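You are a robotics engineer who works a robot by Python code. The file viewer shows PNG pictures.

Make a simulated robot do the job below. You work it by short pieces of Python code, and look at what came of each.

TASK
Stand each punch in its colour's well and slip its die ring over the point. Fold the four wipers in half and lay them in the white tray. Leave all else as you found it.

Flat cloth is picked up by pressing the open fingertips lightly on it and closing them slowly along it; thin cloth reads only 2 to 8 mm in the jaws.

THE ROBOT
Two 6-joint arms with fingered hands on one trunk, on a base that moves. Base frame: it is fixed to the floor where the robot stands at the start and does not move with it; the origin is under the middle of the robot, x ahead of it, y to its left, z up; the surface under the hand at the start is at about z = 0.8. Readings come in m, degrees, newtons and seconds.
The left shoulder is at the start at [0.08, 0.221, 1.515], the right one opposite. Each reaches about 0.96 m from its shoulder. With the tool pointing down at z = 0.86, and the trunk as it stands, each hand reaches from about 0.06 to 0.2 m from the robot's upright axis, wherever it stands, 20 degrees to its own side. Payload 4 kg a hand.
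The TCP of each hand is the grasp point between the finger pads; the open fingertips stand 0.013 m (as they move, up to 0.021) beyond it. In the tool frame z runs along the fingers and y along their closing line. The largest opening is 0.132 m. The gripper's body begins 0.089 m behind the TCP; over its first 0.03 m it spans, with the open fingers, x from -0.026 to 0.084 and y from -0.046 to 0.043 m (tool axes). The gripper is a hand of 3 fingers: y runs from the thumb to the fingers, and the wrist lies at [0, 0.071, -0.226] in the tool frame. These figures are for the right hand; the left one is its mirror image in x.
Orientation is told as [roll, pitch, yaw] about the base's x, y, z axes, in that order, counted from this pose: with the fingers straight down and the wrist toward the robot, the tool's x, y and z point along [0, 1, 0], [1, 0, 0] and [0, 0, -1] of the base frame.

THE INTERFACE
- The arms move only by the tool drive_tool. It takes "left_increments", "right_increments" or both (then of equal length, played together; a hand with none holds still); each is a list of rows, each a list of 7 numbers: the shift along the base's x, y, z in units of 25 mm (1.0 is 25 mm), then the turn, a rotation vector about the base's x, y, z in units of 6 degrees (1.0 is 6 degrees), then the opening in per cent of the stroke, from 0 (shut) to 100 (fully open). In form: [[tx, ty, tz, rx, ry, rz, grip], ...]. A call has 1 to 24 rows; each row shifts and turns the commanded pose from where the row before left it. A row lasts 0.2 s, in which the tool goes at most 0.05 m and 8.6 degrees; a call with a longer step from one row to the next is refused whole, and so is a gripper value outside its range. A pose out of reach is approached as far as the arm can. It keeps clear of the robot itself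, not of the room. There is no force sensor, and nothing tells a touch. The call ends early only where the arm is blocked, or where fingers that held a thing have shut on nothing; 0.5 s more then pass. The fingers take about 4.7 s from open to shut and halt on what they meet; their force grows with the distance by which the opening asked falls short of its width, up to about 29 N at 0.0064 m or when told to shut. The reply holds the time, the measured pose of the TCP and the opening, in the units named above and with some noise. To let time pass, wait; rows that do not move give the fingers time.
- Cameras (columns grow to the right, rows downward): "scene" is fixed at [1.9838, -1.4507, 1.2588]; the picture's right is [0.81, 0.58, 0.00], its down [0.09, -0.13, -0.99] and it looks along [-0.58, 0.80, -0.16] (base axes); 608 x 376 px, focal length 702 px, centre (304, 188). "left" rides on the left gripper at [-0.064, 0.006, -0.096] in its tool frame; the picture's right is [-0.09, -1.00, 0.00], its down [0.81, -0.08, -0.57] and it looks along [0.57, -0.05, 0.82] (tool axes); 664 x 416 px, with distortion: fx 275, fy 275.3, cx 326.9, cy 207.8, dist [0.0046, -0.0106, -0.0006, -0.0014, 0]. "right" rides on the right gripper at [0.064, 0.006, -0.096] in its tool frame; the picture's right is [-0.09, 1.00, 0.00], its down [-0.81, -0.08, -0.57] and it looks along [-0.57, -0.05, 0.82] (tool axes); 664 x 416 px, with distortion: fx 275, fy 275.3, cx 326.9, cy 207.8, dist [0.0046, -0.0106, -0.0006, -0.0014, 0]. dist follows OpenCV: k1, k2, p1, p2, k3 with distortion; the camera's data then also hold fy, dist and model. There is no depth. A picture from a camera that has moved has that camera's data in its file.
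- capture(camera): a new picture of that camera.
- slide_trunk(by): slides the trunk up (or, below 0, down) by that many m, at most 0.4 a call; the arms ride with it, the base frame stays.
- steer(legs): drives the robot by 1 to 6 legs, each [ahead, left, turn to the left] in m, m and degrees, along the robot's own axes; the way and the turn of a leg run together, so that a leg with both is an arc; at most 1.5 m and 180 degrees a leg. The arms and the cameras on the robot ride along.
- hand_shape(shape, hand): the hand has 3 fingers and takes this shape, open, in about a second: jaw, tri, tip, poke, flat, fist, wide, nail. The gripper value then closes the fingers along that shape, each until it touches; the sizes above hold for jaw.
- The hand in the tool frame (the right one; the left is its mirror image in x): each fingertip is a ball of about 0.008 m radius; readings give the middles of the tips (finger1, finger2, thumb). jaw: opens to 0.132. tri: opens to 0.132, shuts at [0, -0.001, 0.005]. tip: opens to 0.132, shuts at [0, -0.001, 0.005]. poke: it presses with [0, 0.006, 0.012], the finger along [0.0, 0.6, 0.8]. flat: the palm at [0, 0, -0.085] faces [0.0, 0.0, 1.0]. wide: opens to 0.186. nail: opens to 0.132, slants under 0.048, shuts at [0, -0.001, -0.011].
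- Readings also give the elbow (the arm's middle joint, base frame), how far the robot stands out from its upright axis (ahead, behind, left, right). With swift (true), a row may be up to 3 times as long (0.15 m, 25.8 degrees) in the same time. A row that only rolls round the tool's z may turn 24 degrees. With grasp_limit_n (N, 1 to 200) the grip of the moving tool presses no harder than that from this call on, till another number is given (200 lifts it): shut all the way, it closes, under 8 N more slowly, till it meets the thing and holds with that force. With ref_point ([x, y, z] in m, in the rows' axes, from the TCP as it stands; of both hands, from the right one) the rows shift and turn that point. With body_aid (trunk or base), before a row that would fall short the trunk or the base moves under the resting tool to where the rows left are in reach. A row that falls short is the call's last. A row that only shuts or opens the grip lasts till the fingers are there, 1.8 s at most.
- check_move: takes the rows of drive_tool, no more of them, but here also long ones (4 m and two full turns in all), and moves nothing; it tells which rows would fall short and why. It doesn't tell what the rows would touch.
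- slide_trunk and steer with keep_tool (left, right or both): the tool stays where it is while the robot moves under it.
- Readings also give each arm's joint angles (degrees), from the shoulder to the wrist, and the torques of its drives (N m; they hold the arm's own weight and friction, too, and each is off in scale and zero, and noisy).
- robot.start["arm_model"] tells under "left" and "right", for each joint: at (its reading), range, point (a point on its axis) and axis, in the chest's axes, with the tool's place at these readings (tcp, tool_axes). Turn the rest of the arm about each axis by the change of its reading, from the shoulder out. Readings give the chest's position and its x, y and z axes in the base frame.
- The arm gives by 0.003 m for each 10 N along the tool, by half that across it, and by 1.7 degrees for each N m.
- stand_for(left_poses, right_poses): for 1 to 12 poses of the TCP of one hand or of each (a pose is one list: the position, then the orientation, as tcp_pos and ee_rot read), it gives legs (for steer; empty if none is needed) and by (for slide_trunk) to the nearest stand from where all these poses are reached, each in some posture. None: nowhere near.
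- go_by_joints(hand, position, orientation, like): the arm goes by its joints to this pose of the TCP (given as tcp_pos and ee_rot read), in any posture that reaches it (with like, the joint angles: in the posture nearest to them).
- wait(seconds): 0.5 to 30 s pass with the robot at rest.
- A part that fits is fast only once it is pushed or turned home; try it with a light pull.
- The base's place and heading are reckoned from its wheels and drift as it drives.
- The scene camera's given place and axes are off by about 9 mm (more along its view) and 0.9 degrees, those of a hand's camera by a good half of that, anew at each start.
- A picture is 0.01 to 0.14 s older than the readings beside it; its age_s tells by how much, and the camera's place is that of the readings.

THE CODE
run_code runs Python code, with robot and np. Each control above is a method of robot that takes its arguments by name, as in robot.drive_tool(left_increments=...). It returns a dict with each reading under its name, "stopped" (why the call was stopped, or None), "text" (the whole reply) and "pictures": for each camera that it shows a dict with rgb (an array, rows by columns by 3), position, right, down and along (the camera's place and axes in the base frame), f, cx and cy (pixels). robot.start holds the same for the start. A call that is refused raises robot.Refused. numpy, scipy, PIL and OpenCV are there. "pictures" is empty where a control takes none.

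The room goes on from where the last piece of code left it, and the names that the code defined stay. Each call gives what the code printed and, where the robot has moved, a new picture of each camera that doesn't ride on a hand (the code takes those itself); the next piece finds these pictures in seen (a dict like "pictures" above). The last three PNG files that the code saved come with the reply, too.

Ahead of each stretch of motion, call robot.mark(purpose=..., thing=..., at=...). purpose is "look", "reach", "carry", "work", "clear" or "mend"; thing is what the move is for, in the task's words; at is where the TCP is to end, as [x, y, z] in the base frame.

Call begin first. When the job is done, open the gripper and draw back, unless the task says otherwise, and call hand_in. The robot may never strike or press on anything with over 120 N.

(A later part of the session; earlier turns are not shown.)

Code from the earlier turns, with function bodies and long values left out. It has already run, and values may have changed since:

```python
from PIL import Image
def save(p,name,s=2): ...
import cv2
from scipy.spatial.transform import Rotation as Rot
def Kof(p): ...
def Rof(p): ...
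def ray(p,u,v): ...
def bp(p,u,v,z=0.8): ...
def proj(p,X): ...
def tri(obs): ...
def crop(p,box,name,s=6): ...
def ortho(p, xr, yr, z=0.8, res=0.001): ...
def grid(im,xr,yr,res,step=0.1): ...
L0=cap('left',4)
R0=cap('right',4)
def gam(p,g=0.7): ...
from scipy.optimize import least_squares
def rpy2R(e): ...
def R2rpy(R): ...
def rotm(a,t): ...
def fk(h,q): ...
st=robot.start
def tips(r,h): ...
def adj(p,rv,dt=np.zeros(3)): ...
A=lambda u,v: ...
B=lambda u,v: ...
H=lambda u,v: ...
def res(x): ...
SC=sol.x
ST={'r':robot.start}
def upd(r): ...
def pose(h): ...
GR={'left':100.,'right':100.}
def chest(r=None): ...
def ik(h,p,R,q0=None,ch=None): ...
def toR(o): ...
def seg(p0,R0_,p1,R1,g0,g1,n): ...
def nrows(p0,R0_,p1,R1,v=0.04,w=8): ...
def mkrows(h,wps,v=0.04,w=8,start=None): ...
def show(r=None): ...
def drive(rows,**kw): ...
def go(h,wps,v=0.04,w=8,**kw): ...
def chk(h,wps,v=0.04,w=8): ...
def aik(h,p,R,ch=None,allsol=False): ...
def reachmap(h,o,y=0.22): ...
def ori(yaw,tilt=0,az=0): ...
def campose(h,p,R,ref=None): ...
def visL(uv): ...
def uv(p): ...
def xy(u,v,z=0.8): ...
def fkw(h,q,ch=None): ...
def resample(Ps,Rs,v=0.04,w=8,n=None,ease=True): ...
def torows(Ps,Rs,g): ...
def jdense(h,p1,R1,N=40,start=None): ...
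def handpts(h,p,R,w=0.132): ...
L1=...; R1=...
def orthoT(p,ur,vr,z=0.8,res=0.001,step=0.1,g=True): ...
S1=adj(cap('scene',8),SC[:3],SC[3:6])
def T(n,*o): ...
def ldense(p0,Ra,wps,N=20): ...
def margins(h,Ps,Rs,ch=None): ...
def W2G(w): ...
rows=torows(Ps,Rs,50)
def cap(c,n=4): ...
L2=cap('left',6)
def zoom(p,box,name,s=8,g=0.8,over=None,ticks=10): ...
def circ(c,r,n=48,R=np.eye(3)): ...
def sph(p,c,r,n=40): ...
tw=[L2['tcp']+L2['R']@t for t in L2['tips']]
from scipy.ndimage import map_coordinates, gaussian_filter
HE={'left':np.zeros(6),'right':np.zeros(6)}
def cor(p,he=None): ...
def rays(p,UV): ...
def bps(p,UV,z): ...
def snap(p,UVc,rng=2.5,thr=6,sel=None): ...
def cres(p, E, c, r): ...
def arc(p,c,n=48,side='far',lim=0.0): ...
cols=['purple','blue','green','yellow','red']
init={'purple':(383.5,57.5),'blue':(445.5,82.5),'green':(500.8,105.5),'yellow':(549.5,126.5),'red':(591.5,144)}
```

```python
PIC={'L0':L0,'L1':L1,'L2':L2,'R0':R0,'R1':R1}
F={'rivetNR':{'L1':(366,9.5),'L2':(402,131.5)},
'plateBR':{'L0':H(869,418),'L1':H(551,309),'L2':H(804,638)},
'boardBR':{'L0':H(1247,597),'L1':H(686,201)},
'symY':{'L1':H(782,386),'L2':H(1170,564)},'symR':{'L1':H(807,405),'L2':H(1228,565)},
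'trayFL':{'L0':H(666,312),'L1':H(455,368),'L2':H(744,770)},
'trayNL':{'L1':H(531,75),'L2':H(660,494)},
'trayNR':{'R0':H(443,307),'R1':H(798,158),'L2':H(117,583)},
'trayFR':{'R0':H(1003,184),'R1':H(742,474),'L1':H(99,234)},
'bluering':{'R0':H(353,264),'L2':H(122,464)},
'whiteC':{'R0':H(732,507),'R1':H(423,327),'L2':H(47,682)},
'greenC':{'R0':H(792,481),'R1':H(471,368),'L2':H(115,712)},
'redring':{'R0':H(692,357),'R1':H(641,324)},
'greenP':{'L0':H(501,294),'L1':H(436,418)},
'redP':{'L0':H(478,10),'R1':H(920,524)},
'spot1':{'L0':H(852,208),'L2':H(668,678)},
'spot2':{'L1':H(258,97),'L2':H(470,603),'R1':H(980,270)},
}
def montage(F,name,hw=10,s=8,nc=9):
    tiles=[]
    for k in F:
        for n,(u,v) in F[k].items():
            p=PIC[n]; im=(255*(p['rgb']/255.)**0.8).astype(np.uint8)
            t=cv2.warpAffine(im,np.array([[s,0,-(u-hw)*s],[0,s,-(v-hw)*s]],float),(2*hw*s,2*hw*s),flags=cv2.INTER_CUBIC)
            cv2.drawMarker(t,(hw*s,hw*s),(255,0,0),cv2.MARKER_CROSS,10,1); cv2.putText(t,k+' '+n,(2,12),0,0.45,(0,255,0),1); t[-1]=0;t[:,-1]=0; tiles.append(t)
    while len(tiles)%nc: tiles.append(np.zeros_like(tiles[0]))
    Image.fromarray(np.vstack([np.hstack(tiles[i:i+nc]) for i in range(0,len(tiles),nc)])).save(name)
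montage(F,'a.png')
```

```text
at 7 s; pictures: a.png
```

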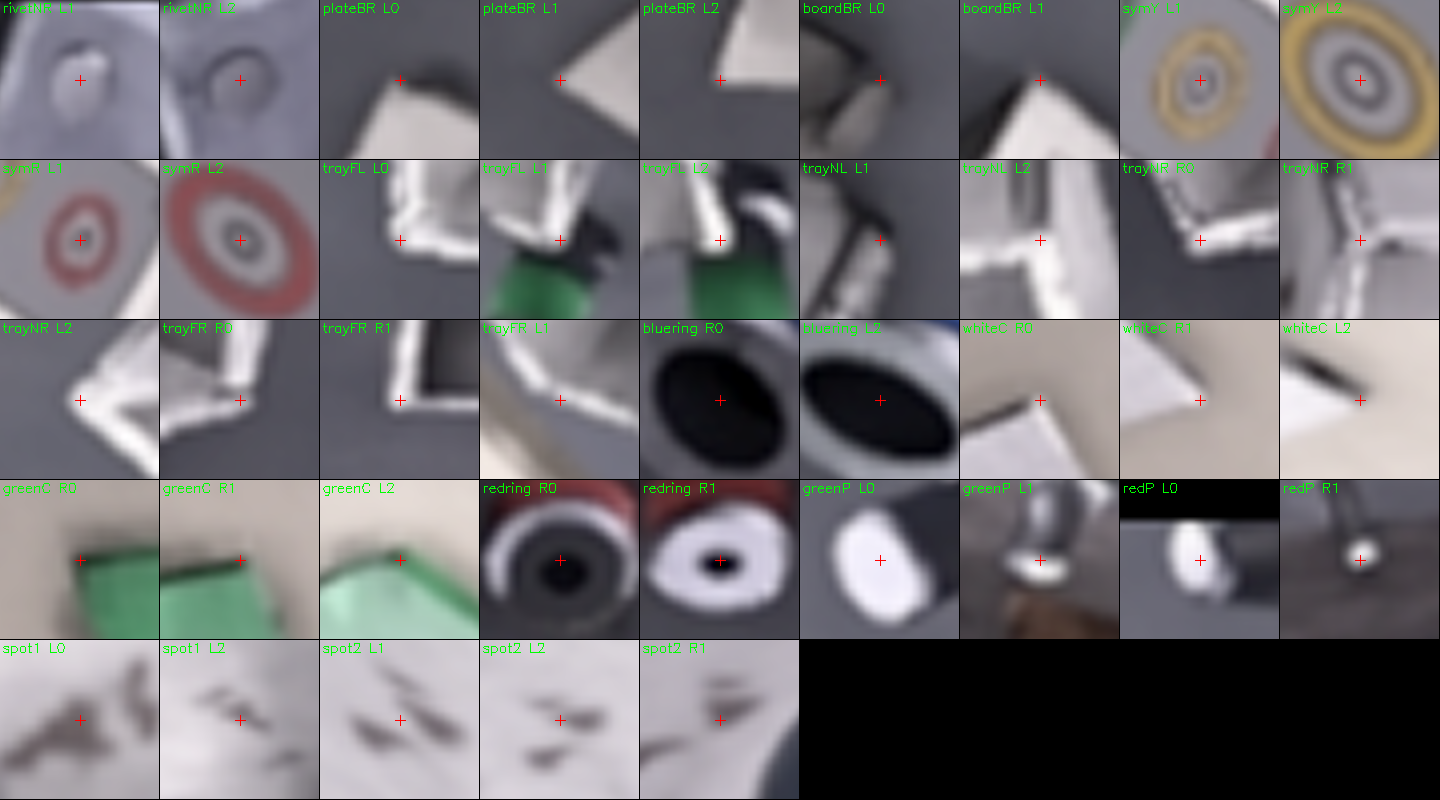

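```python
F['trayNL']['L1']=H(503,121)
off={'rivetNR':{'L1':(0,4),'L2':(-1,2)},'plateBR':{'L0':(-5,2),'L1':(-4,0),'L2':(-6,5)},'symY':{'L1':(0,2),'L2':(0,0)},'symR':{'L1':(1,0),'L2':(0,0)},
'trayFL':{'L0':(2,4),'L1':(-8,5),'L2':(0,5)},'trayNL':{'L1':(0,0),'L2':(0,3)},'trayNR':{'R0':(-5,7),'R1':(2,0),'L2':(0,2)},'trayFR':{'R0':(2,2),'R1':(0,3),'L1':(-18,-15)},
'bluering':{'R0':(0,8),'L2':(-1,8)},'whiteC':{'R0':(-3,2),'R1':(6,2),'L2':(7,0)},'redring':{'R0':(3,12),'R1':(0,4)},'greenP':{'L0':(2,7),'L1':(-2,8)},'redP':{'L0':(-8,-5),'R1':(2,-7)},
'spot2':{'L1':(30,2),'L2':(25,0),'R1':(8,-10)}}
G={k:{n:np.array(F[k][n])+np.array(o)/8 for n,o in off[k].items()} for k in off}
G['spot3']={'L1':np.array(F['spot2']['L1'])+np.array([-25,15])/8,'L2':np.array(F['spot2']['L2'])+np.array([-17,37])/8}
def fitcirc(p,c,r,sel=None,rng=2.5,it=3,fixr=False):
    c=np.array(c,float)
    for i in range(it):
        E=snap(p,proj(p,circ(c,r)),rng if i==0 else 1.5,sel=sel)
        s=least_squares(lambda x:np.r_[cres(p,E,np.r_[x[:2],c[2]],x[2]),(x[2]-r)*(1e5 if fixr else 10)],np.r_[c[:2],r],loss='soft_l1',f_scale=0.3,x_scale=0.001)
        c[:2]=s.x[:2]; r=s.x[2]
    return c,r,E,np.std(s.fun[:-1])
EW={}
r_in=dict(zip(cols,[0.019,0.017,0.015,0.0135,0.012]))
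for k in cols:
    for nm,r0 in [('in',r_in[k]),('out',r_in[k]+0.007)]:
        c,r,E,s=fitcirc(L1,bp(L1,*init[k],0.822),r0); EW[('L1',k,nm)]=E; print('L1',k,nm,c,round(r,4),len(E),round(s,2))
for k,px in [('purple',(448,153)),('blue',(540.5,121.5)),('green',(636,91))]:
    for nm,r0 in [('in',r_in[k]),('out',r_in[k]+0.007)]:
        c,r,E,s=fitcirc(L2,bp(L2,*px,0.822),r0); EW[('L2',k,nm)]=E; print('L2',k,nm,c,round(r,4),len(E),round(s,2))
zoom(L2,(380,30,664,200),'c.png',5,over=[(E,(255,255,255)) for k,E in EW.items() if k[0]=='L2'])
```

```text
L1 purple in [0.4082 0.3417 0.822 ] 0.0197 44 0.68
L1 purple out [0.4095 0.3413 0.822 ] 0.0263 43 0.25
L1 blue in [0.3876 0.4118 0.822 ] 0.0183 45 0.46
L1 blue out [0.3877 0.4113 0.822 ] 0.0242 46 0.21
L1 green in [0.3672 0.4778 0.822 ] 0.0165 46 0.35
L1 green out [0.3671 0.4773 0.822 ] 0.0222 47 0.31
L1 yellow in [0.348  0.5402 0.822 ] 0.0144 48 0.32
L1 yellow out [0.3478 0.54   0.822 ] 0.0204 48 0.16
L1 red in [0.3293 0.5989 0.822 ] 0.0121 43 0.58
L1 red out [0.3296 0.5986 0.822 ] 0.0184 44 0.41
L2 purple in [0.4062 0.3371 0.822 ] 0.02 45 0.76
L2 purple out [0.4063 0.3366 0.822 ] 0.026 42 0.41
L2 blue in [0.3852 0.4062 0.822 ] 0.0183 45 0.49
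L2 blue out [0.385  0.4059 0.822 ] 0.024 48 0.21
L2 green in [0.365  0.4718 0.822 ] 0.0166 43 0.57
L2 green out [0.365  0.4716 0.822 ] 0.0221 36 0.34
at 7 s; pictures: c.png
```

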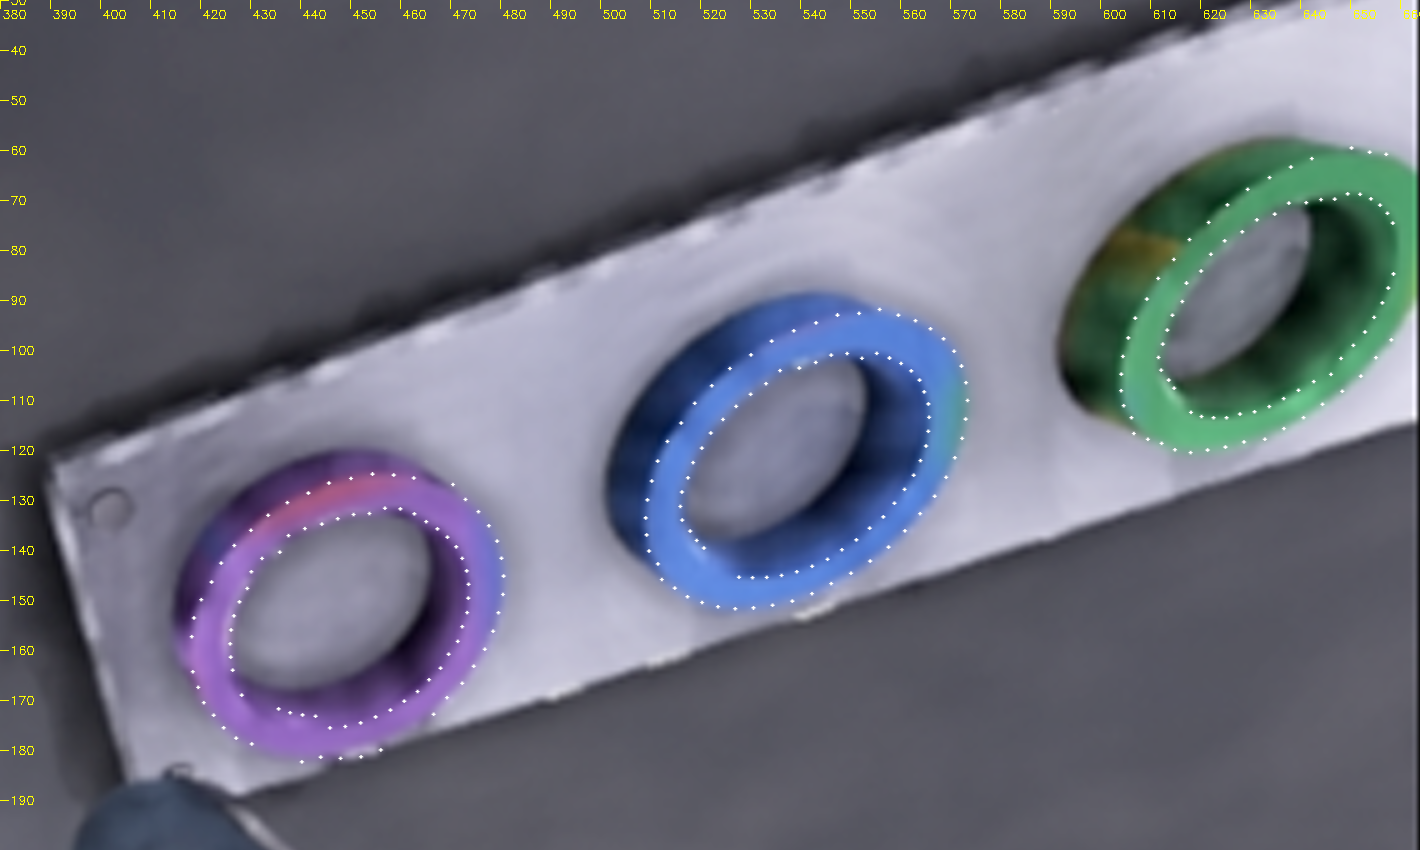

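```python
for k in ['purple','blue','green']:
    G['w_'+k]={}
    for n in ['L1','L2']:
        c,r,E,s=fitcirc(PIC[n],bps(PIC[n],EW[(n,k,'out')],0.822).mean(0),r_in[k]+0.007); G['w_'+k][n]=proj(PIC[n],c)
TIPOBS=[('left',np.array([0,0,0.0045]),None)]
def BA(G,PIC,zfix={},verbose=True,extra=None):
    keys=list(G); names=sorted({n for k in G for n in G[k]})
    X0=np.array([tri([(cor(PIC[n]),*G[k][n]) for n in G[k]])[0] for k in keys])
    def unpack(x): return {'left':x[:6],'right':x[6:12]},x[12:12+6*len(names)].reshape(-1,6),x[12+6*len(names):].reshape(-1,3)
    def f(x):
        he,dp,X=unpack(x); r=[]
        C={n:adj(cor(PIC[n],he[PIC[n]['cam']]),d[:3],d[3:]) for n,d in zip(names,dp)}
        for k,Xk in zip(keys,X):
            for n in G[k]: r+=list((proj(C[n],Xk)-G[k][n])/(0.25 if k.startswith('w_') else 0.5))
            if k in zfix: r.append((Xk[2]-zfix[k][0])/zfix[k][1])
        wz=[Xk[2] for k,Xk in zip(keys,X) if k.startswith('w_')]
        if wz: r+=list((np.array(wz)-np.mean(wz))/0.0001)
        for h in he: r+=list(he[h][:3]/np.radians(0.35))+list(he[h][3:]/0.003)
        r+=list((dp[:,:3]/np.radians(0.08)).ravel())+list((dp[:,3:]/0.0005).ravel())
        if extra: r+=list(extra(he))
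        return np.array(r)
    x0=np.r_[HE['left'],HE['right'],np.zeros(6*len(names)),X0.ravel()]
    s=least_squares(f,x0,x_scale=0.001,loss='soft_l1',f_scale=1.5); he,dp,X=unpack(s.x)
    cov=np.linalg.inv(s.jac.T@s.jac); sd=np.sqrt(np.diag(cov))
    if verbose:
        print('cost',2*s.cost,len(s.fun),len(s.x))
        for i,h in enumerate(he): print(h,'deg',np.degrees(he[h][:3]),'mm',he[h][3:]*1000,'sd',np.degrees(sd[6*i:6*i+3]),sd[6*i+3:6*i+6]*1000)
        for k,Xk in zip(keys,X): print(k,Xk,uv(Xk),[np.round(proj(cor(PIC[n],he[PIC[n]['cam']]),Xk)-G[k][n],1).tolist() for n in G[k]])
    return he,dict(zip(keys,X))
he,XL=BA(G,PIC)
c=cor(L2,he['left']); print([proj(c,t)-proj(L2,t) for t in tw])
```

```text
cost 63.84258286645796 129 96
left deg [-0.029  -0.1462  0.0281] mm [ 2.8602  0.0539 -4.5552] sd [0.1622 0.1495 0.148 ] [1.5063 1.2297 1.968 ]
right deg [-0.0172  0.1311 -0.3063] mm [-2.0948  0.4317  3.7373] sd [0.2075 0.2392 0.1572] [1.6372 1.8833 2.2748]
rivetNR [0.3926 0.3054 0.7949] [0.4644 0.1781 0.7949] [[0.2, -0.8], [0.4, 0.6]]
plateBR [0.6846 0.3232 0.7997] [0.749  0.1102 0.7997] [[-0.2, 0.2], [-0.3, -0.3], [0.2, 0.1]]
symY [0.5467 0.4931 0.8553] [0.6664 0.3129 0.8553] [[-0.1, 0.0], [0.4, 0.0]]
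symR [0.5523 0.5271 0.8542] [0.6817 0.3438 0.8542] [[-0.1, -0.0], [0.4, 0.1]]
trayFL [0.7949 0.2745 0.8454] [0.8404 0.0316 0.8454] [[-0.0, -0.4], [0.3, -0.2], [0.6, 0.6]]
trayNL [0.3708 0.238  0.9665] [0.4239 0.1199 0.9665] [[0.8, -0.4], [-0.3, 0.8]]
trayNR [ 0.5269 -0.0828  0.8456] [ 0.4801 -0.2324  0.8456] [[-0.2, 0.1], [-0.0, -0.1], [-0.2, 0.5]]
trayFR [ 0.8429 -0.0402  0.8429] [ 0.7948 -0.2835  0.8429] [[-0.3, 0.2], [-0.1, -0.0], [0.3, -0.4]]
bluering [ 0.4665 -0.0628  0.8161] [ 0.4281 -0.1957  0.8161] [[-0.3, 0.6], [0.1, 0.6]]
whiteC [ 0.7033 -0.3095  0.798 ] [ 0.5829 -0.5006  0.798 ] [[0.3, 0.3], [0.3, -0.7], [-0.2, 0.7]]
redring [ 0.6754 -0.1482  0.8144] [ 0.6032 -0.3381  0.8144] [[-0.0, 0.3], [0.2, -0.3]]
greenP [0.8856 0.2834 0.8692] [0.9298 0.0137 0.8692] [[-0.3, 0.2], [-0.1, -0.8]]
redP [0.887  0.1547 0.8699] [ 0.8936 -0.1098  0.8699] [[-0.3, -0.1], [0.1, -0.3]]
spot2 [0.62   0.0871 0.8002] [ 0.6186 -0.0969  0.8002] [[0.6, -0.3], [-0.4, 0.4], [0.1, -0.2]]
spot3 [0.6236 0.0806 0.8052] [ 0.6201 -0.1041  0.8052] [[0.3, -0.6], [0.1, 0.6]]
w_purple [0.4151 0.3484 0.8044] [0.4985 0.2127 0.8044] [[0.5, -0.4], [-0.0, 0.4]]
w_blue [0.3916 0.4242 0.8044] [0.498  0.292  0.8044] [[1.3, -0.1], [-0.2, 0.3]]
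w_green [0.3725 0.4914 0.8044] [0.4992 0.3619 0.8044] [[-2.7, -0.3], [0.4, 0.0]]
[array([-2.2297,  1.4912]), array([-2.1522, -0.4006]), array([-8.7922, -0.184 ])]
at 7 s; pictures: none, as the robot has not moved
```

```python
G.pop('trayNL')
he,XL=BA(G,PIC,zfix={'w_blue':(0.821,0.003),'rivetNR':(0.807,0.003),'plateBR':(0.802,0.002)})
c=cor(L2,he['left']); print([proj(c,t)-proj(L2,t) for t in tw])
for n in ['L0','L1','L2']: print(n,PIC[n]['position'],Rof(PIC[n]).T@Rof(PIC[n]))
```

```text
cost 67.6198670331916 128 93
left deg [-0.2145 -0.067  -0.0426] mm [ 1.3038 -0.4431 -6.6579] sd [0.1568 0.1378 0.1426] [1.1629 1.122  1.4947]
right deg [-0.1089  0.144  -0.3498] mm [-2.5338  1.6437  1.6546] sd [0.2081 0.2397 0.1558] [1.6321 1.6691 1.9053]
rivetNR [0.3873 0.3016 0.8072] [0.4583 0.1759 0.8072] [[0.0, -0.5], [0.4, 0.4]]
plateBR [0.6846 0.3226 0.8017] [0.7488 0.1097 0.8017] [[-0.2, 0.3], [-0.2, -0.2], [0.1, 0.1]]
symY [0.5384 0.4856 0.8629] [0.6563 0.3081 0.8629] [[-0.2, -0.1], [0.6, 0.2]]
symR [0.5443 0.5191 0.8616] [0.6717 0.3385 0.8616] [[-0.2, -0.2], [0.7, 0.3]]
trayFL [0.795  0.2739 0.8479] [0.8403 0.031  0.8479] [[0.0, -0.2], [0.2, 0.0], [0.5, 0.6]]
trayNR [ 0.5262 -0.0834  0.8479] [ 0.4793 -0.2328  0.8479] [[-0.3, 0.2], [-0.1, -0.2], [-0.2, 0.5]]
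trayFR [ 0.8424 -0.0404  0.8456] [ 0.7943 -0.2835  0.8456] [[-0.2, 0.3], [-0.0, -0.1], [0.2, -0.3]]
bluering [ 0.4657 -0.0635  0.8182] [ 0.4271 -0.1962  0.8182] [[-0.3, 0.7], [0.1, 0.5]]
whiteC [ 0.703  -0.3102  0.8007] [ 0.5825 -0.5011  0.8007] [[0.3, 0.3], [0.3, -0.6], [-0.3, 0.6]]
redring [ 0.675  -0.1487  0.8168] [ 0.6026 -0.3385  0.8168] [[-0.0, 0.4], [0.2, -0.3]]
greenP [0.8853 0.2828 0.8719] [0.9293 0.0132 0.8719] [[-0.2, 0.3], [-0.2, -0.8]]
redP [0.8866 0.1545 0.8728] [ 0.8932 -0.11    0.8728] [[-0.2, 0.1], [0.1, -0.3]]
spot2 [0.6193 0.0864 0.8028] [ 0.6176 -0.0974  0.8028] [[0.5, -0.2], [-0.4, 0.4], [0.1, -0.2]]
spot3 [0.6237 0.0795 0.8071] [ 0.6199 -0.1052  0.8071] [[0.2, -0.5], [0.2, 0.6]]
w_purple [0.4081 0.3424 0.8179] [0.49   0.209  0.8179] [[0.2, -0.3], [0.2, 0.3]]
w_blue [0.3857 0.4145 0.8179] [0.4895 0.2845 0.8179] [[0.4, -0.1], [0.2, 0.2]]
w_green [0.3674 0.4785 0.8178] [0.4906 0.351  0.8178] [[-4.0, -0.4], [1.0, -0.0]]
[array([2.735 , 2.3337]), array([ 2.182 , -0.4359]), array([-7.2307,  0.1476])]
L0 [0.6864 0.1579 1.0847] [[ 1.     -0.      0.0001]
 [-0.      1.0001  0.0001]
 [ 0.0001  0.0001  1.0001]]
L1 [0.2556 0.2457 1.096 ] [[ 0.9999  0.     -0.    ]
 [ 0.      1.0001  0.0001]
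 [-0.      0.0001  1.    ]]
L2 [0.2995 0.2404 1.0409] [[ 1.     -0.     -0.    ]
 [-0.      1.0001  0.    ]
 [-0.      0.      0.9999]]
at 7 s; pictures: none, as the robot has not moved
```

```python
G.pop('w_green')
he,XL=BA(G,PIC,zfix={'w_blue':(0.820,0.003),'rivetNR':(0.807,0.003),'plateBR':(0.802,0.002)},verbose=False); HE.update(he); print(HE)
c=cor(L2)
print(tri([(c,318.5,146),(S1,*A(530,625))]))
for z in [0.870,0.873,0.876]: print('top',bp(c,318.5,146,z))
for z in [0.845,0.848,0.851]: print('shoulder',bp(c,319.3,131.5,z))
def punch_over(p,c0,rh,rs,rp,z0=0.8,R=np.eye(3),H_=0.074,hs=0.048):
    c0=np.array(c0,float); b=np.r_[c0[:2],z0] if len(c0)==2 else c0; a=R[:,2]
    return [(proj(p,circ(b,rh,R=R)),(255,0,0)),(proj(p,circ(b+a*hs,rs,R=R)),(0,255,0)),(proj(p,circ(b+a*H_,rp,R=R)),(0,255,255))]
yp=bp(c,318.5,146,0.874)
zoom(L2,(290,90,350,165),'b.png',12,over=punch_over(c,yp[:2],0.012,0.01,0.0055))
zoom(S1,(195,180,220,212),'c.png',24,over=punch_over(S1,yp[:2],0.012,0.01,0.0055))
```

```text
{'left': array([-0.0052, -0.002 , -0.0003,  0.0017, -0.0011, -0.0063]), 'right': array([-0.0022,  0.0022, -0.0057, -0.0024,  0.0013,  0.0016])}
(array([0.3669, 0.2312, 0.8738]), [array([1. , 0.9]), array([-0.2,  0.1])])
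top [0.3678 0.2304 0.87  ]
top [0.3666 0.2306 0.873 ]
top [0.3654 0.2308 0.876 ]
shoulder [0.3669 0.2305 0.845 ]
shoulder [0.3658 0.2306 0.848 ]
shoulder [0.3647 0.2308 0.851 ]
at 7 s; pictures: b.png, c.png
```

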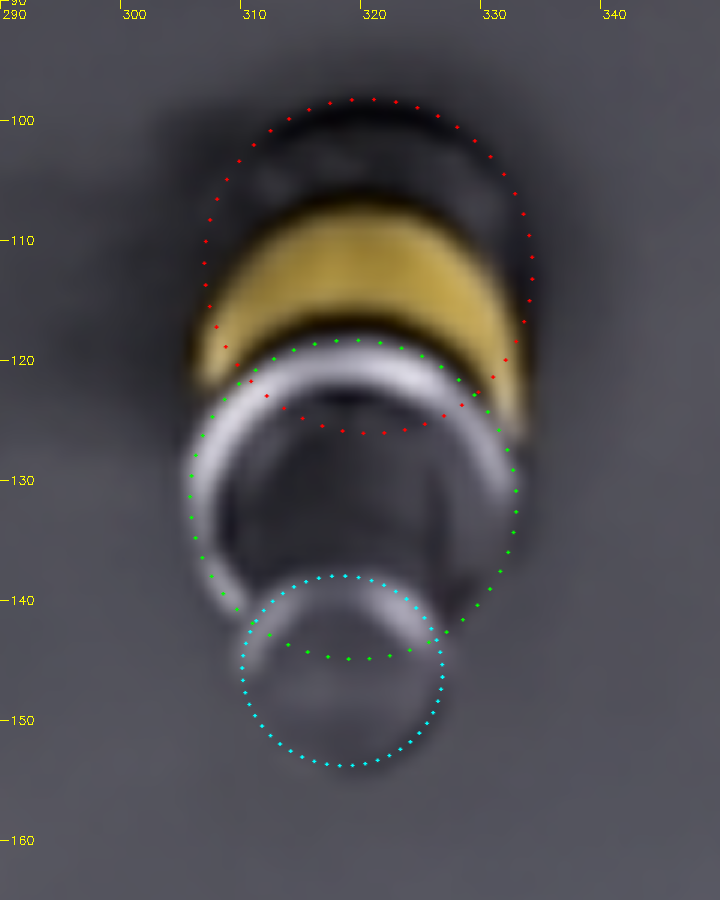

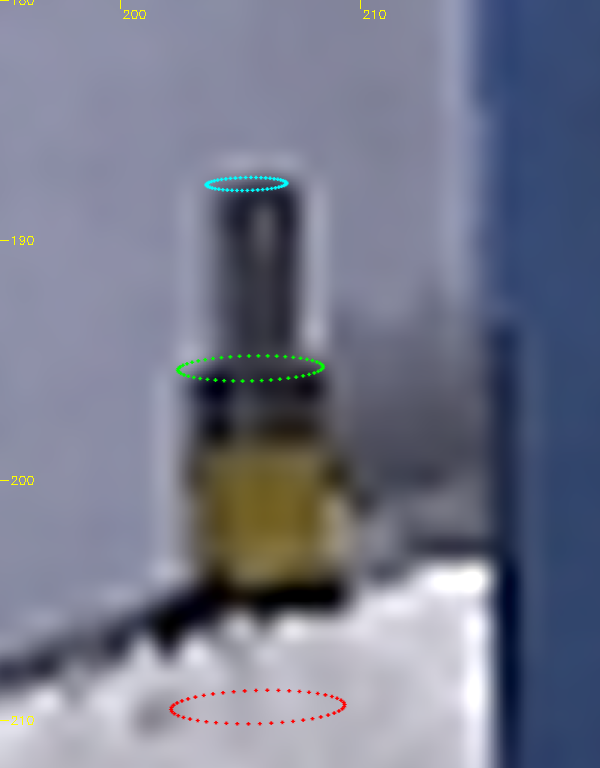

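```python
def move(h,wps,g=None,v=0.04,w=8,n=None,check=True,**kw):
    Ps,Rs=resample(*ldense(*pose(h),wps),v=v,w=w,n=n)
    if check:
        m=margins(h,Ps,Rs); assert m[1:].min()>1,m
    return drive({h:torows(Ps,Rs,GR[h] if g is None else g)},**kw)
def grip(h,g,n=1,**kw): return drive({h:[[0,0,0,0,0,0,float(g)]]*n},**kw)
def intool(p,X): return p['R'].T@(np.array(X)-p['tcp'])
Rg=ori(-100); yp=np.array([0.3662,0.2306])
tg=np.r_[yp,0.843]-Rg@[0,0.0015,0]
robot.mark(purpose='reach',thing='yellow punch',at=tg.tolist())
move('left',[(tg,Rg)],g=33,v=0.025); show()
L3=cap('left'); c=cor(L3); print(L3['tips'])
zoom(L3,(220,110,440,310),'a.png',5,over=punch_over(c,yp[:2],0.012,0.01,0.0055))
```

```text
t 9.4 stopped None base [-0.0001, 0.0005, -0.2] chest z 1.5145
  left [0.3671, 0.2322, 0.8428] [0.1, 0.0, -100.0] w 0.0449 q [-12.0, -14.4, 0.0, 98.5, -40.0, -86.6, -84.6]
  right [0.4759, -0.1621, 1.032] [-19.9, -0.2, 99.9] w 0.1318 q [-20.5, -5.7, 0.0, 120.2, -43.5, -99.9, -85.7]
[[-0.0118  0.0288  0.0049]
 [ 0.0118  0.0294  0.0047]
 [-0.0002 -0.0314  0.0038]]
at 9 s; pictures: scene, a.png
```

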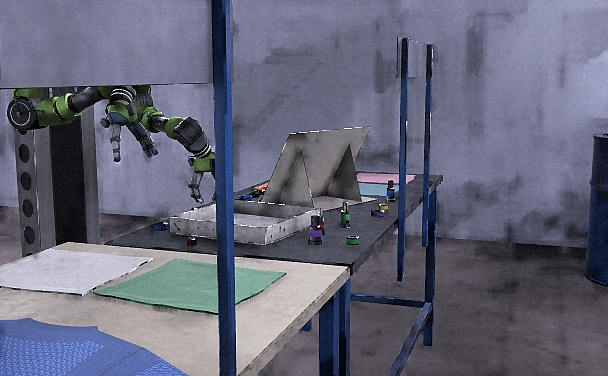

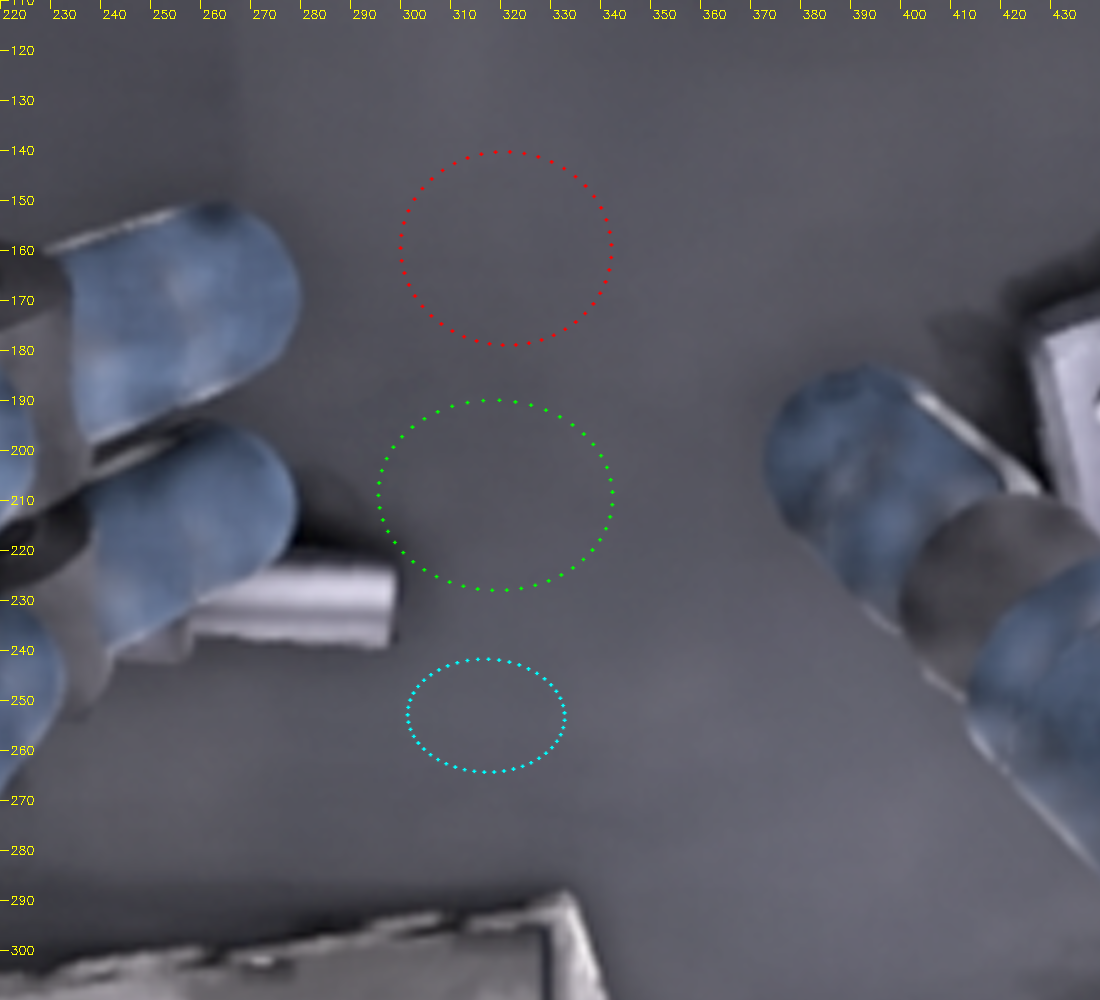

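```python
print(ST['r']['text'])
save(gam(L3,0.8),'left.png')
S2=adj(cap('scene',8),SC[:3],SC[3:6]); zoom(S2,(130,110,290,260),'b.png',7,over=punch_over(S2,yp[:2],0.012,0.01,0.0055))
R2=cap('right'); save(gam(R2,0.8),'right.png')
```

```text
time: 9.4
left_tcp_pos: [0.3671, 0.2322, 0.8428]
left_ee_rot: [0.1, 0.0, -100.0]
left_gripper_width: 0.0449
left_shape: jaw
left_fingertips: [[-0.0118, 0.0288, 0.0049], [0.0118, 0.0294, 0.0047], [-0.0002, -0.0314, 0.0038]]
left_joint angles: [-12.0, -14.4, 0.0, 98.5, -40.0, -86.6, -84.6]
left_joint torques: [0.3, 5.26, -0.63, 8.02, -0.63, -0.09, 0.13]
left_elbow: [0.024, 0.233, 1.142]
right_tcp_pos: [0.4759, -0.1621, 1.032]
right_ee_rot: [-19.9, -0.2, 99.9]
right_gripper_width: 0.1318
right_shape: jaw
right_fingertips: [[0.0119, 0.0741, 0.0056], [-0.0116, 0.0744, 0.0053], [0.0001, -0.075, 0.0037]]
right_joint angles: [-20.5, -5.7, 0.0, 120.2, -43.5, -99.9, -85.7]
right_joint torques: [-0.75, 7.63, -0.34, 7.54, -0.57, 0.21, 0.27]
right_elbow: [0.081, -0.221, 1.138]
left joints allow a turn about the tool's z of: [70.0, -50.0]
trunk travel left (down, up): [-0.767, 0.073]
robot x, y, heading: [-0.0001, 0.0005, -0.2]
stands out: [0.5, 0.29, 0.31, 0.31]
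chest position: [0.0016, -0.0, 1.5145]
chest axes: [[1.0, 0.0, -0.001], [0.0, 1.0, 0.0], [0.001, 0.0, 1.0]]
at 9 s; pictures: left.png, b.png, right.png
```

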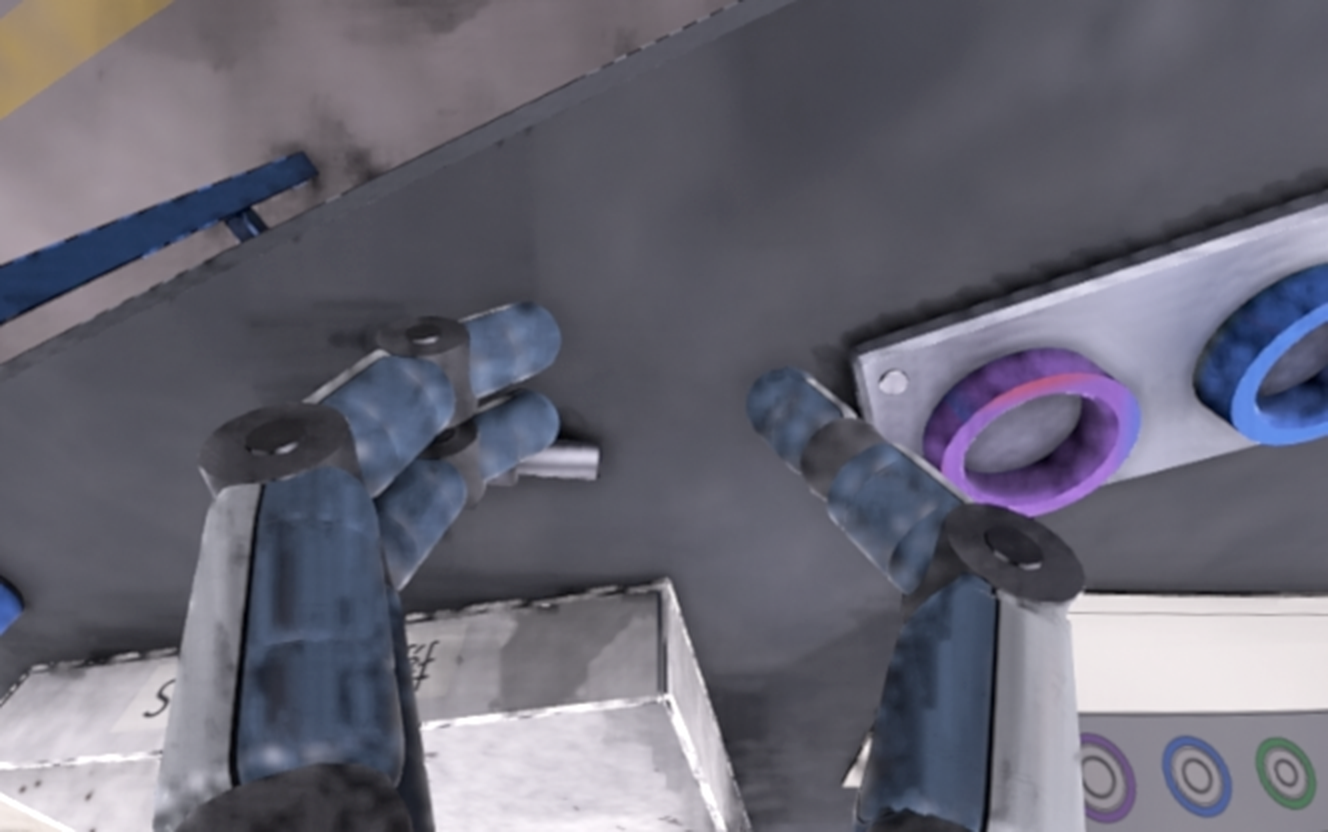

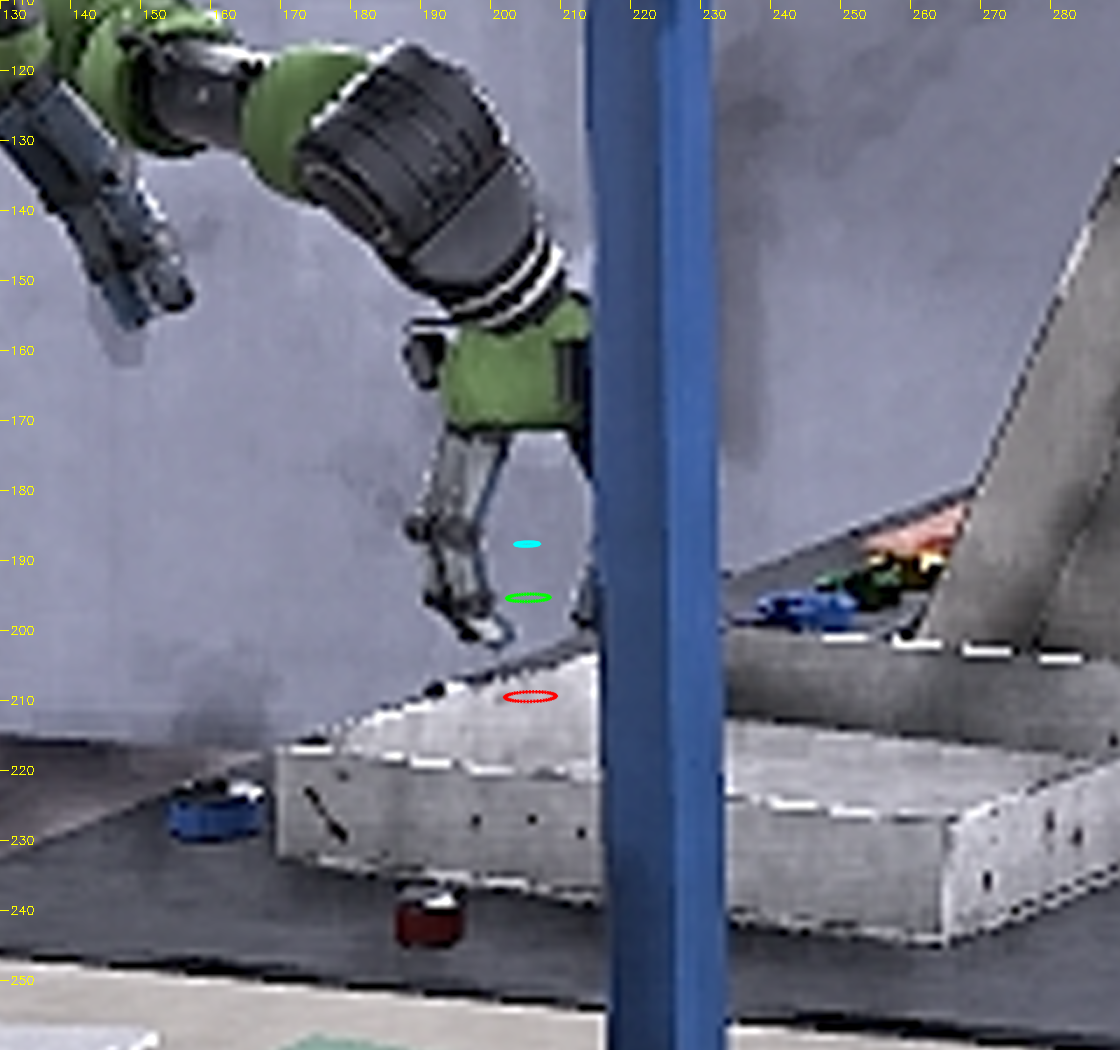

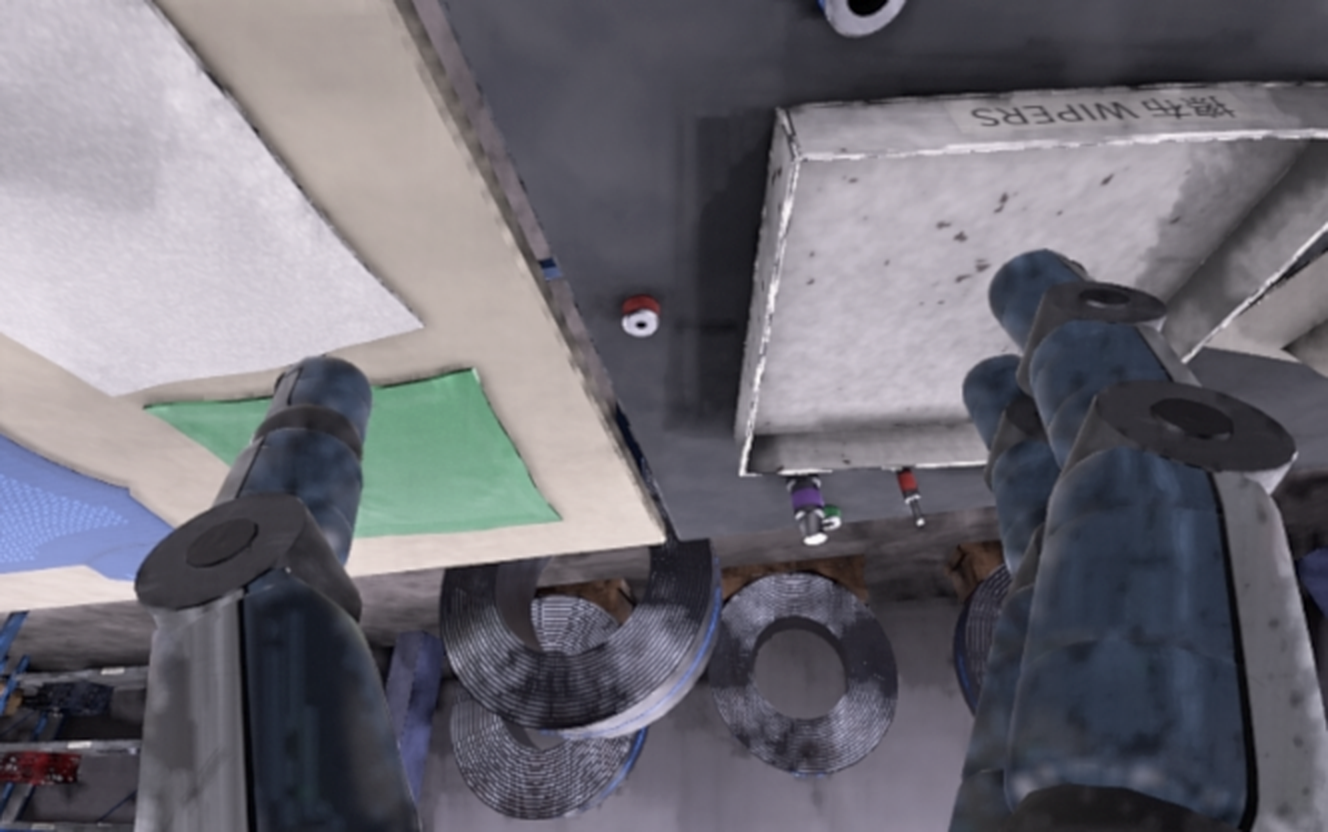

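```python
Ps,Rs=resample(*ldense(L2['tcp'],L2['R'],[(tg,Rg)]),v=0.025)
print(np.array(torows(Ps,Rs,33))); print(Ps)
for p,R in zip(Ps,Rs): print(aik('left',p,R))
c=cor(L3); a=bp(c,298.5,231,0.809); b=bp(c,258,229,0.809); print(a,b,np.linalg.norm(a-b),intool(L3,a),intool(L3,b))
L4=cap('left'); print(np.abs(L4['rgb'].astype(int)-L3['rgb']).max())
zoom(L4,(120,150,340,300),'a.png',6)
r=robot.capture(camera='left'); print(r['text'],r['taken'])
```

```text
[[ 0.0082 -0.0105 -0.4068  0.      0.      0.     33.    ]
 [ 0.0165 -0.021  -0.8136  0.      0.      0.     33.    ]
 [ 0.0165 -0.021  -0.8136  0.      0.     -0.     33.    ]
 [ 0.0165 -0.021  -0.8136  0.      0.      0.     33.    ]
 [ 0.0165 -0.021  -0.8136  0.      0.      0.     33.    ]
 [ 0.0082 -0.0105 -0.4068  0.      0.      0.     33.    ]]
[[0.3644 0.2347 0.9447]
 [0.3646 0.2344 0.9345]
 [0.365  0.2339 0.9142]
 [0.3654 0.2334 0.8939]
 [0.3658 0.2329 0.8735]
 [0.3663 0.2323 0.8532]
 [0.3665 0.2321 0.843 ]]
(np.float64(16.094953682523936), array([-11.1911, -15.2895,   0.    , 115.9892, -40.8272, -98.905 , -96.0317]))
(np.float64(17.360999860081037), array([-11.2347, -15.3522,   0.    , 114.3438, -40.6678, -97.639 , -94.872 ]))
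(np.float64(19.877437484270928), array([-11.3219, -15.3366,   0.    , 110.943 , -40.4254, -95.1226, -92.5918]))
(np.float64(22.378166718277456), array([-11.4086, -15.1379,   0.    , 107.3897, -40.2798, -92.6218, -90.3486]))
(np.float64(24.870342277386328), array([-11.4951, -14.76  ,   0.    , 103.6736, -40.2273, -90.1297, -88.1249]))
(np.float64(27.36226360631565), array([-11.5813, -14.2046,   0.    ,  99.781 , -40.2664, -87.6377, -85.9028]))
(np.float64(28.611077312891197), array([-11.6242, -13.8601,   0.    ,  97.7629, -40.3207, -86.3889, -84.7863]))
[0.4096 0.2121 0.809 ] [0.4058 0.1868 0.809 ] 0.025606519358376986 [0.0453 0.0124 0.0339] [0.046  0.038  0.0339]
10
taken
at 9 s; pictures: a.png
```

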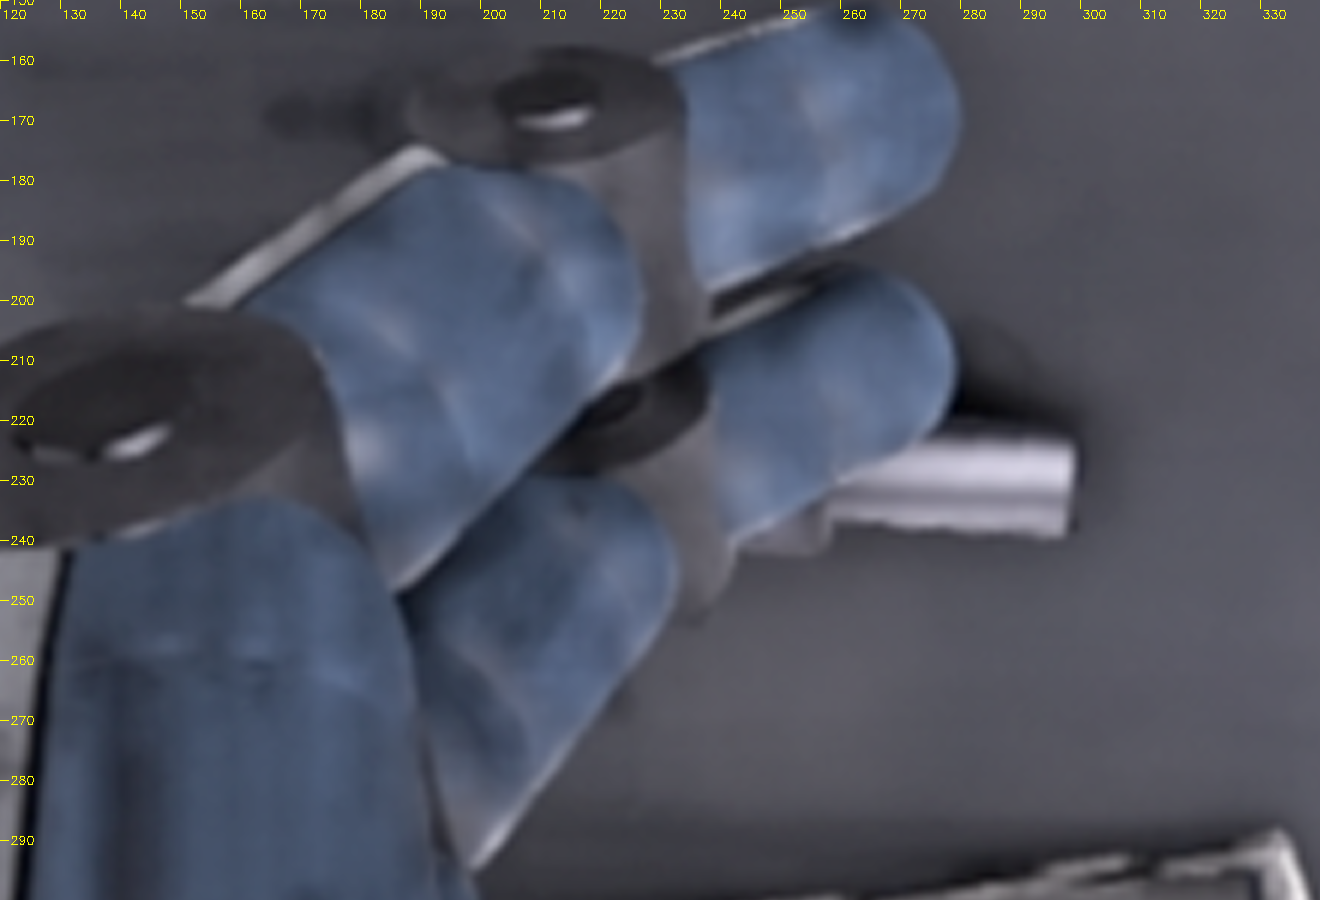

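```python
def frame(x,z):
    z=np.array(z,float); z/=np.linalg.norm(z); x=np.array(x,float); x=x-z*(x@z); x/=np.linalg.norm(x); return np.array([x,np.cross(z,x),z]).T
ax=(a-b)/np.linalg.norm(a-b); ax[2]=0; dn=np.array([0,0,-1.])
gc=a-ax*0.041; gc[2]=0.817; print(ax,gc)
for t in [0,15,25,35]:
    tt=np.radians(t); Rp=frame(-ax,np.cos(tt)*dn-np.sin(tt)*ax)
    print(t,R2rpy(Rp),[(round(m,1),q.round(0)) for m,q in aik('left',gc,Rp,allsol=True) if m>-15])
    print('   up',[(round(m,1),q.round(0)) for m,q in aik('left',gc+[0,0,0.08],Rp,allsol=True) if m>-15])
wy=np.array([0.347,0.541,0.84])
for t in [25,35]:
  for az in [-90,-60,-30,0,30,60]:
    tt=np.radians(t); hd=np.array([np.cos(np.radians(az)),np.sin(np.radians(az)),0]); Rp=frame(dn,np.cos(tt)*hd+np.sin(tt)*dn)
    print(t,az,[(round(m,1),q.round(0)) for m,q in aik('left',wy,Rp,allsol=True) if m>-5])
```

```text
[0.1464 0.9892 0.    ] [0.4036 0.1715 0.817 ]
0 [  0.       0.     171.5796] [(np.float64(-7.9), array([ -8., -16.,   0.,  95.,  -0., -39., 180.]))]
   up [(np.float64(-7.9), array([ -8., -19.,   0., 111.,  -0., -52., 180.]))]
15 [ 15.       0.     171.5796] [(np.float64(14.4), array([  4., -15.,   0.,  93.,  29., -43., 158.])), (np.float64(13.2), array([   4.,  -15.,    0.,   93., -151.,   43.,  -22.]))]
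   up [(np.float64(6.6), array([  4., -17.,   0., 109.,  24., -55., 165.])), (np.float64(8.1), array([   4.,  -17.,    0.,  109., -156.,   55.,  -15.]))]
25 [ 25.       0.     171.5796] [(np.float64(24.2), array([ 12., -13.,   0.,  89.,  44., -49., 148.])), (np.float64(27.7), array([  12.,  -13.,    0.,   89., -136.,   49.,  -32.]))]
   up [(np.float64(13.7), array([ 12., -16.,   0., 105.,  37., -60., 158.])), (np.float64(21.5), array([  12.,  -16.,    0.,  105., -143.,   60.,  -22.]))]
35 [ 35.       0.     171.5796] [(np.float64(30.5), array([ 18., -10.,   0.,  82.,  55., -56., 141.])), (np.float64(38.6), array([  18.,  -10.,    0.,   82., -125.,   56.,  -39.]))]
   up [(np.float64(18.3), array([ 18., -13.,   0.,  99.,  49., -65., 154.])), (np.float64(32.6), array([  18.,  -13.,    0.,   99., -131.,   65.,  -26.]))]
25 -90 []
25 -60 []
25 -30 []
25 0 [(np.float64(11.6), array([  80.,   16.,    0.,   38.,   55., -103.,  -29.])), (np.float64(11.6), array([  80.,   16.,    0.,   38., -125.,  103.,  151.])), (np.float64(7.2), array([-100.,  -53.,    0.,   38., -126.,  -80.,  -61.])), (np.float64(7.2), array([-100.,  -53.,    0.,   38.,   54.,   80.,  119.]))]
25 30 [(np.float64(29.0), array([ 78.,  -5.,   0.,  65.,  73., -82., -12.])), (np.float64(4.2), array([  78.,   -5.,    0.,   65., -107.,   82.,  168.])), (np.float64(5.0), array([-102.,  -57.,    0.,   65.,  -88.,  -71.,  -81.])), (np.float64(5.0), array([-102.,  -57.,    0.,   65.,   92.,   71.,   99.]))]
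25 60 [(np.float64(48.2), array([ 59., -16.,   0.,  75.,  98., -40., -10.])), (np.float64(1.7), array([ 59., -16.,   0.,  75., -82.,  40., 170.]))]
35 -90 []
35 -60 []
35 -30 []
35 0 [(np.float64(10.7), array([  77.,   11.,    0.,   52.,   51., -104.,  -15.])), (np.float64(7.2), array([  77.,   11.,    0.,   52., -129.,  104.,  165.])), (np.float64(4.5), array([-103.,  -61.,    0.,   52., -127.,  -69.,  -58.])), (np.float64(4.5), array([-103.,  -61.,    0.,   52.,   53.,   69.,  122.]))]
35 30 [(np.float64(31.8), array([ 75.,  -6.,   0.,  73.,  66., -81.,   3.])), (np.float64(2.2), array([-105.,  -64.,    0.,   73.,  -87.,  -64.,  -76.])), (np.float64(2.2), array([-105.,  -64.,    0.,   73.,   93.,   64.,  104.]))]
35 60 [(np.float64(48.1), array([ 59., -16.,   0.,  82.,  78., -40.,  16.])), (np.float64(8.4), array([  59.,  -16.,    0.,   82., -102.,   40., -164.]))]
at 9 s; pictures: none, as the robot has not moved
```

```python
def ontoolplane(p,u,v,x):
    c=cor(p); o=intool(p,c['position']); d=p['R'].T@ray(c,u,v); return o+d*(x-o[0])/d[0]
print('w45',ontoolplane(L3,211,166,-0.022),ontoolplane(L3,137,219,-0.023),ontoolplane(L3,508,274,-0.011))
print('w64',ontoolplane(L2,186,168,-0.022),ontoolplane(L2,116,223,-0.023),ontoolplane(L2,524,282,-0.011))
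L0['tcp']=np.array(st['left_tcp_pos']);L0['R']=rpy2R(st['left_ee_rot'])
print('w132',ontoolplane(L0,129,167,-0.022),ontoolplane(L0,101,227,-0.023),ontoolplane(L0,522,282,-0.011))
# posts
print(tri([(cor(L1),*H(510,640)),(S1,404,150)]),tri([(cor(L0),*H(430,490)),(S1,403,170)]))
for n,p,px in [('post1',cor(L1),H(490,720)),('post2',cor(L1),H(856,720))]:
    r=ray(p,*px); o=uv(p['position']); d=uv(r); print(n,o+d*(1.06-o[0])/d[0])
for px in [(404,38),(430,44),(398,76),(402,278),(426,245)]:
    r=ray(S1,*px); o=uv(S1['position']); d=uv(r); print(px,o+d*(1.06-o[0])/d[0])
```

```text
w45 [-0.022   0.041  -0.0135] [-0.023   0.0481 -0.046 ] [-0.011  -0.0552 -0.0451]
w64 [-0.022   0.0485 -0.0162] [-0.023   0.0521 -0.0479] [-0.011  -0.0587 -0.0479]
w132 [-0.022   0.063  -0.0217] [-0.023   0.0519 -0.0519] [-0.011  -0.0574 -0.0499]
(array([0.9779, 0.4722, 1.0453]), [array([  2.2, -11. ]), array([ 0.7, -8.4])]) (array([0.9632, 0.4599, 0.9238]), [array([-23.,  16.]), array([-5.4, 10.8])])
post1 [1.06   0.1761 1.1587]
post2 [1.06   0.6473 1.0644]
(404, 38) [1.06   0.1825 1.3566]
(430, 44) [1.06   0.6811 1.3564]
(398, 76) [1.06   0.1054 1.2439]
(402, 278) [1.06   0.2496 0.5875]
(426, 245) [1.06   0.7353 0.5835]
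at 9 s; pictures: none, as the robot has not moved
```

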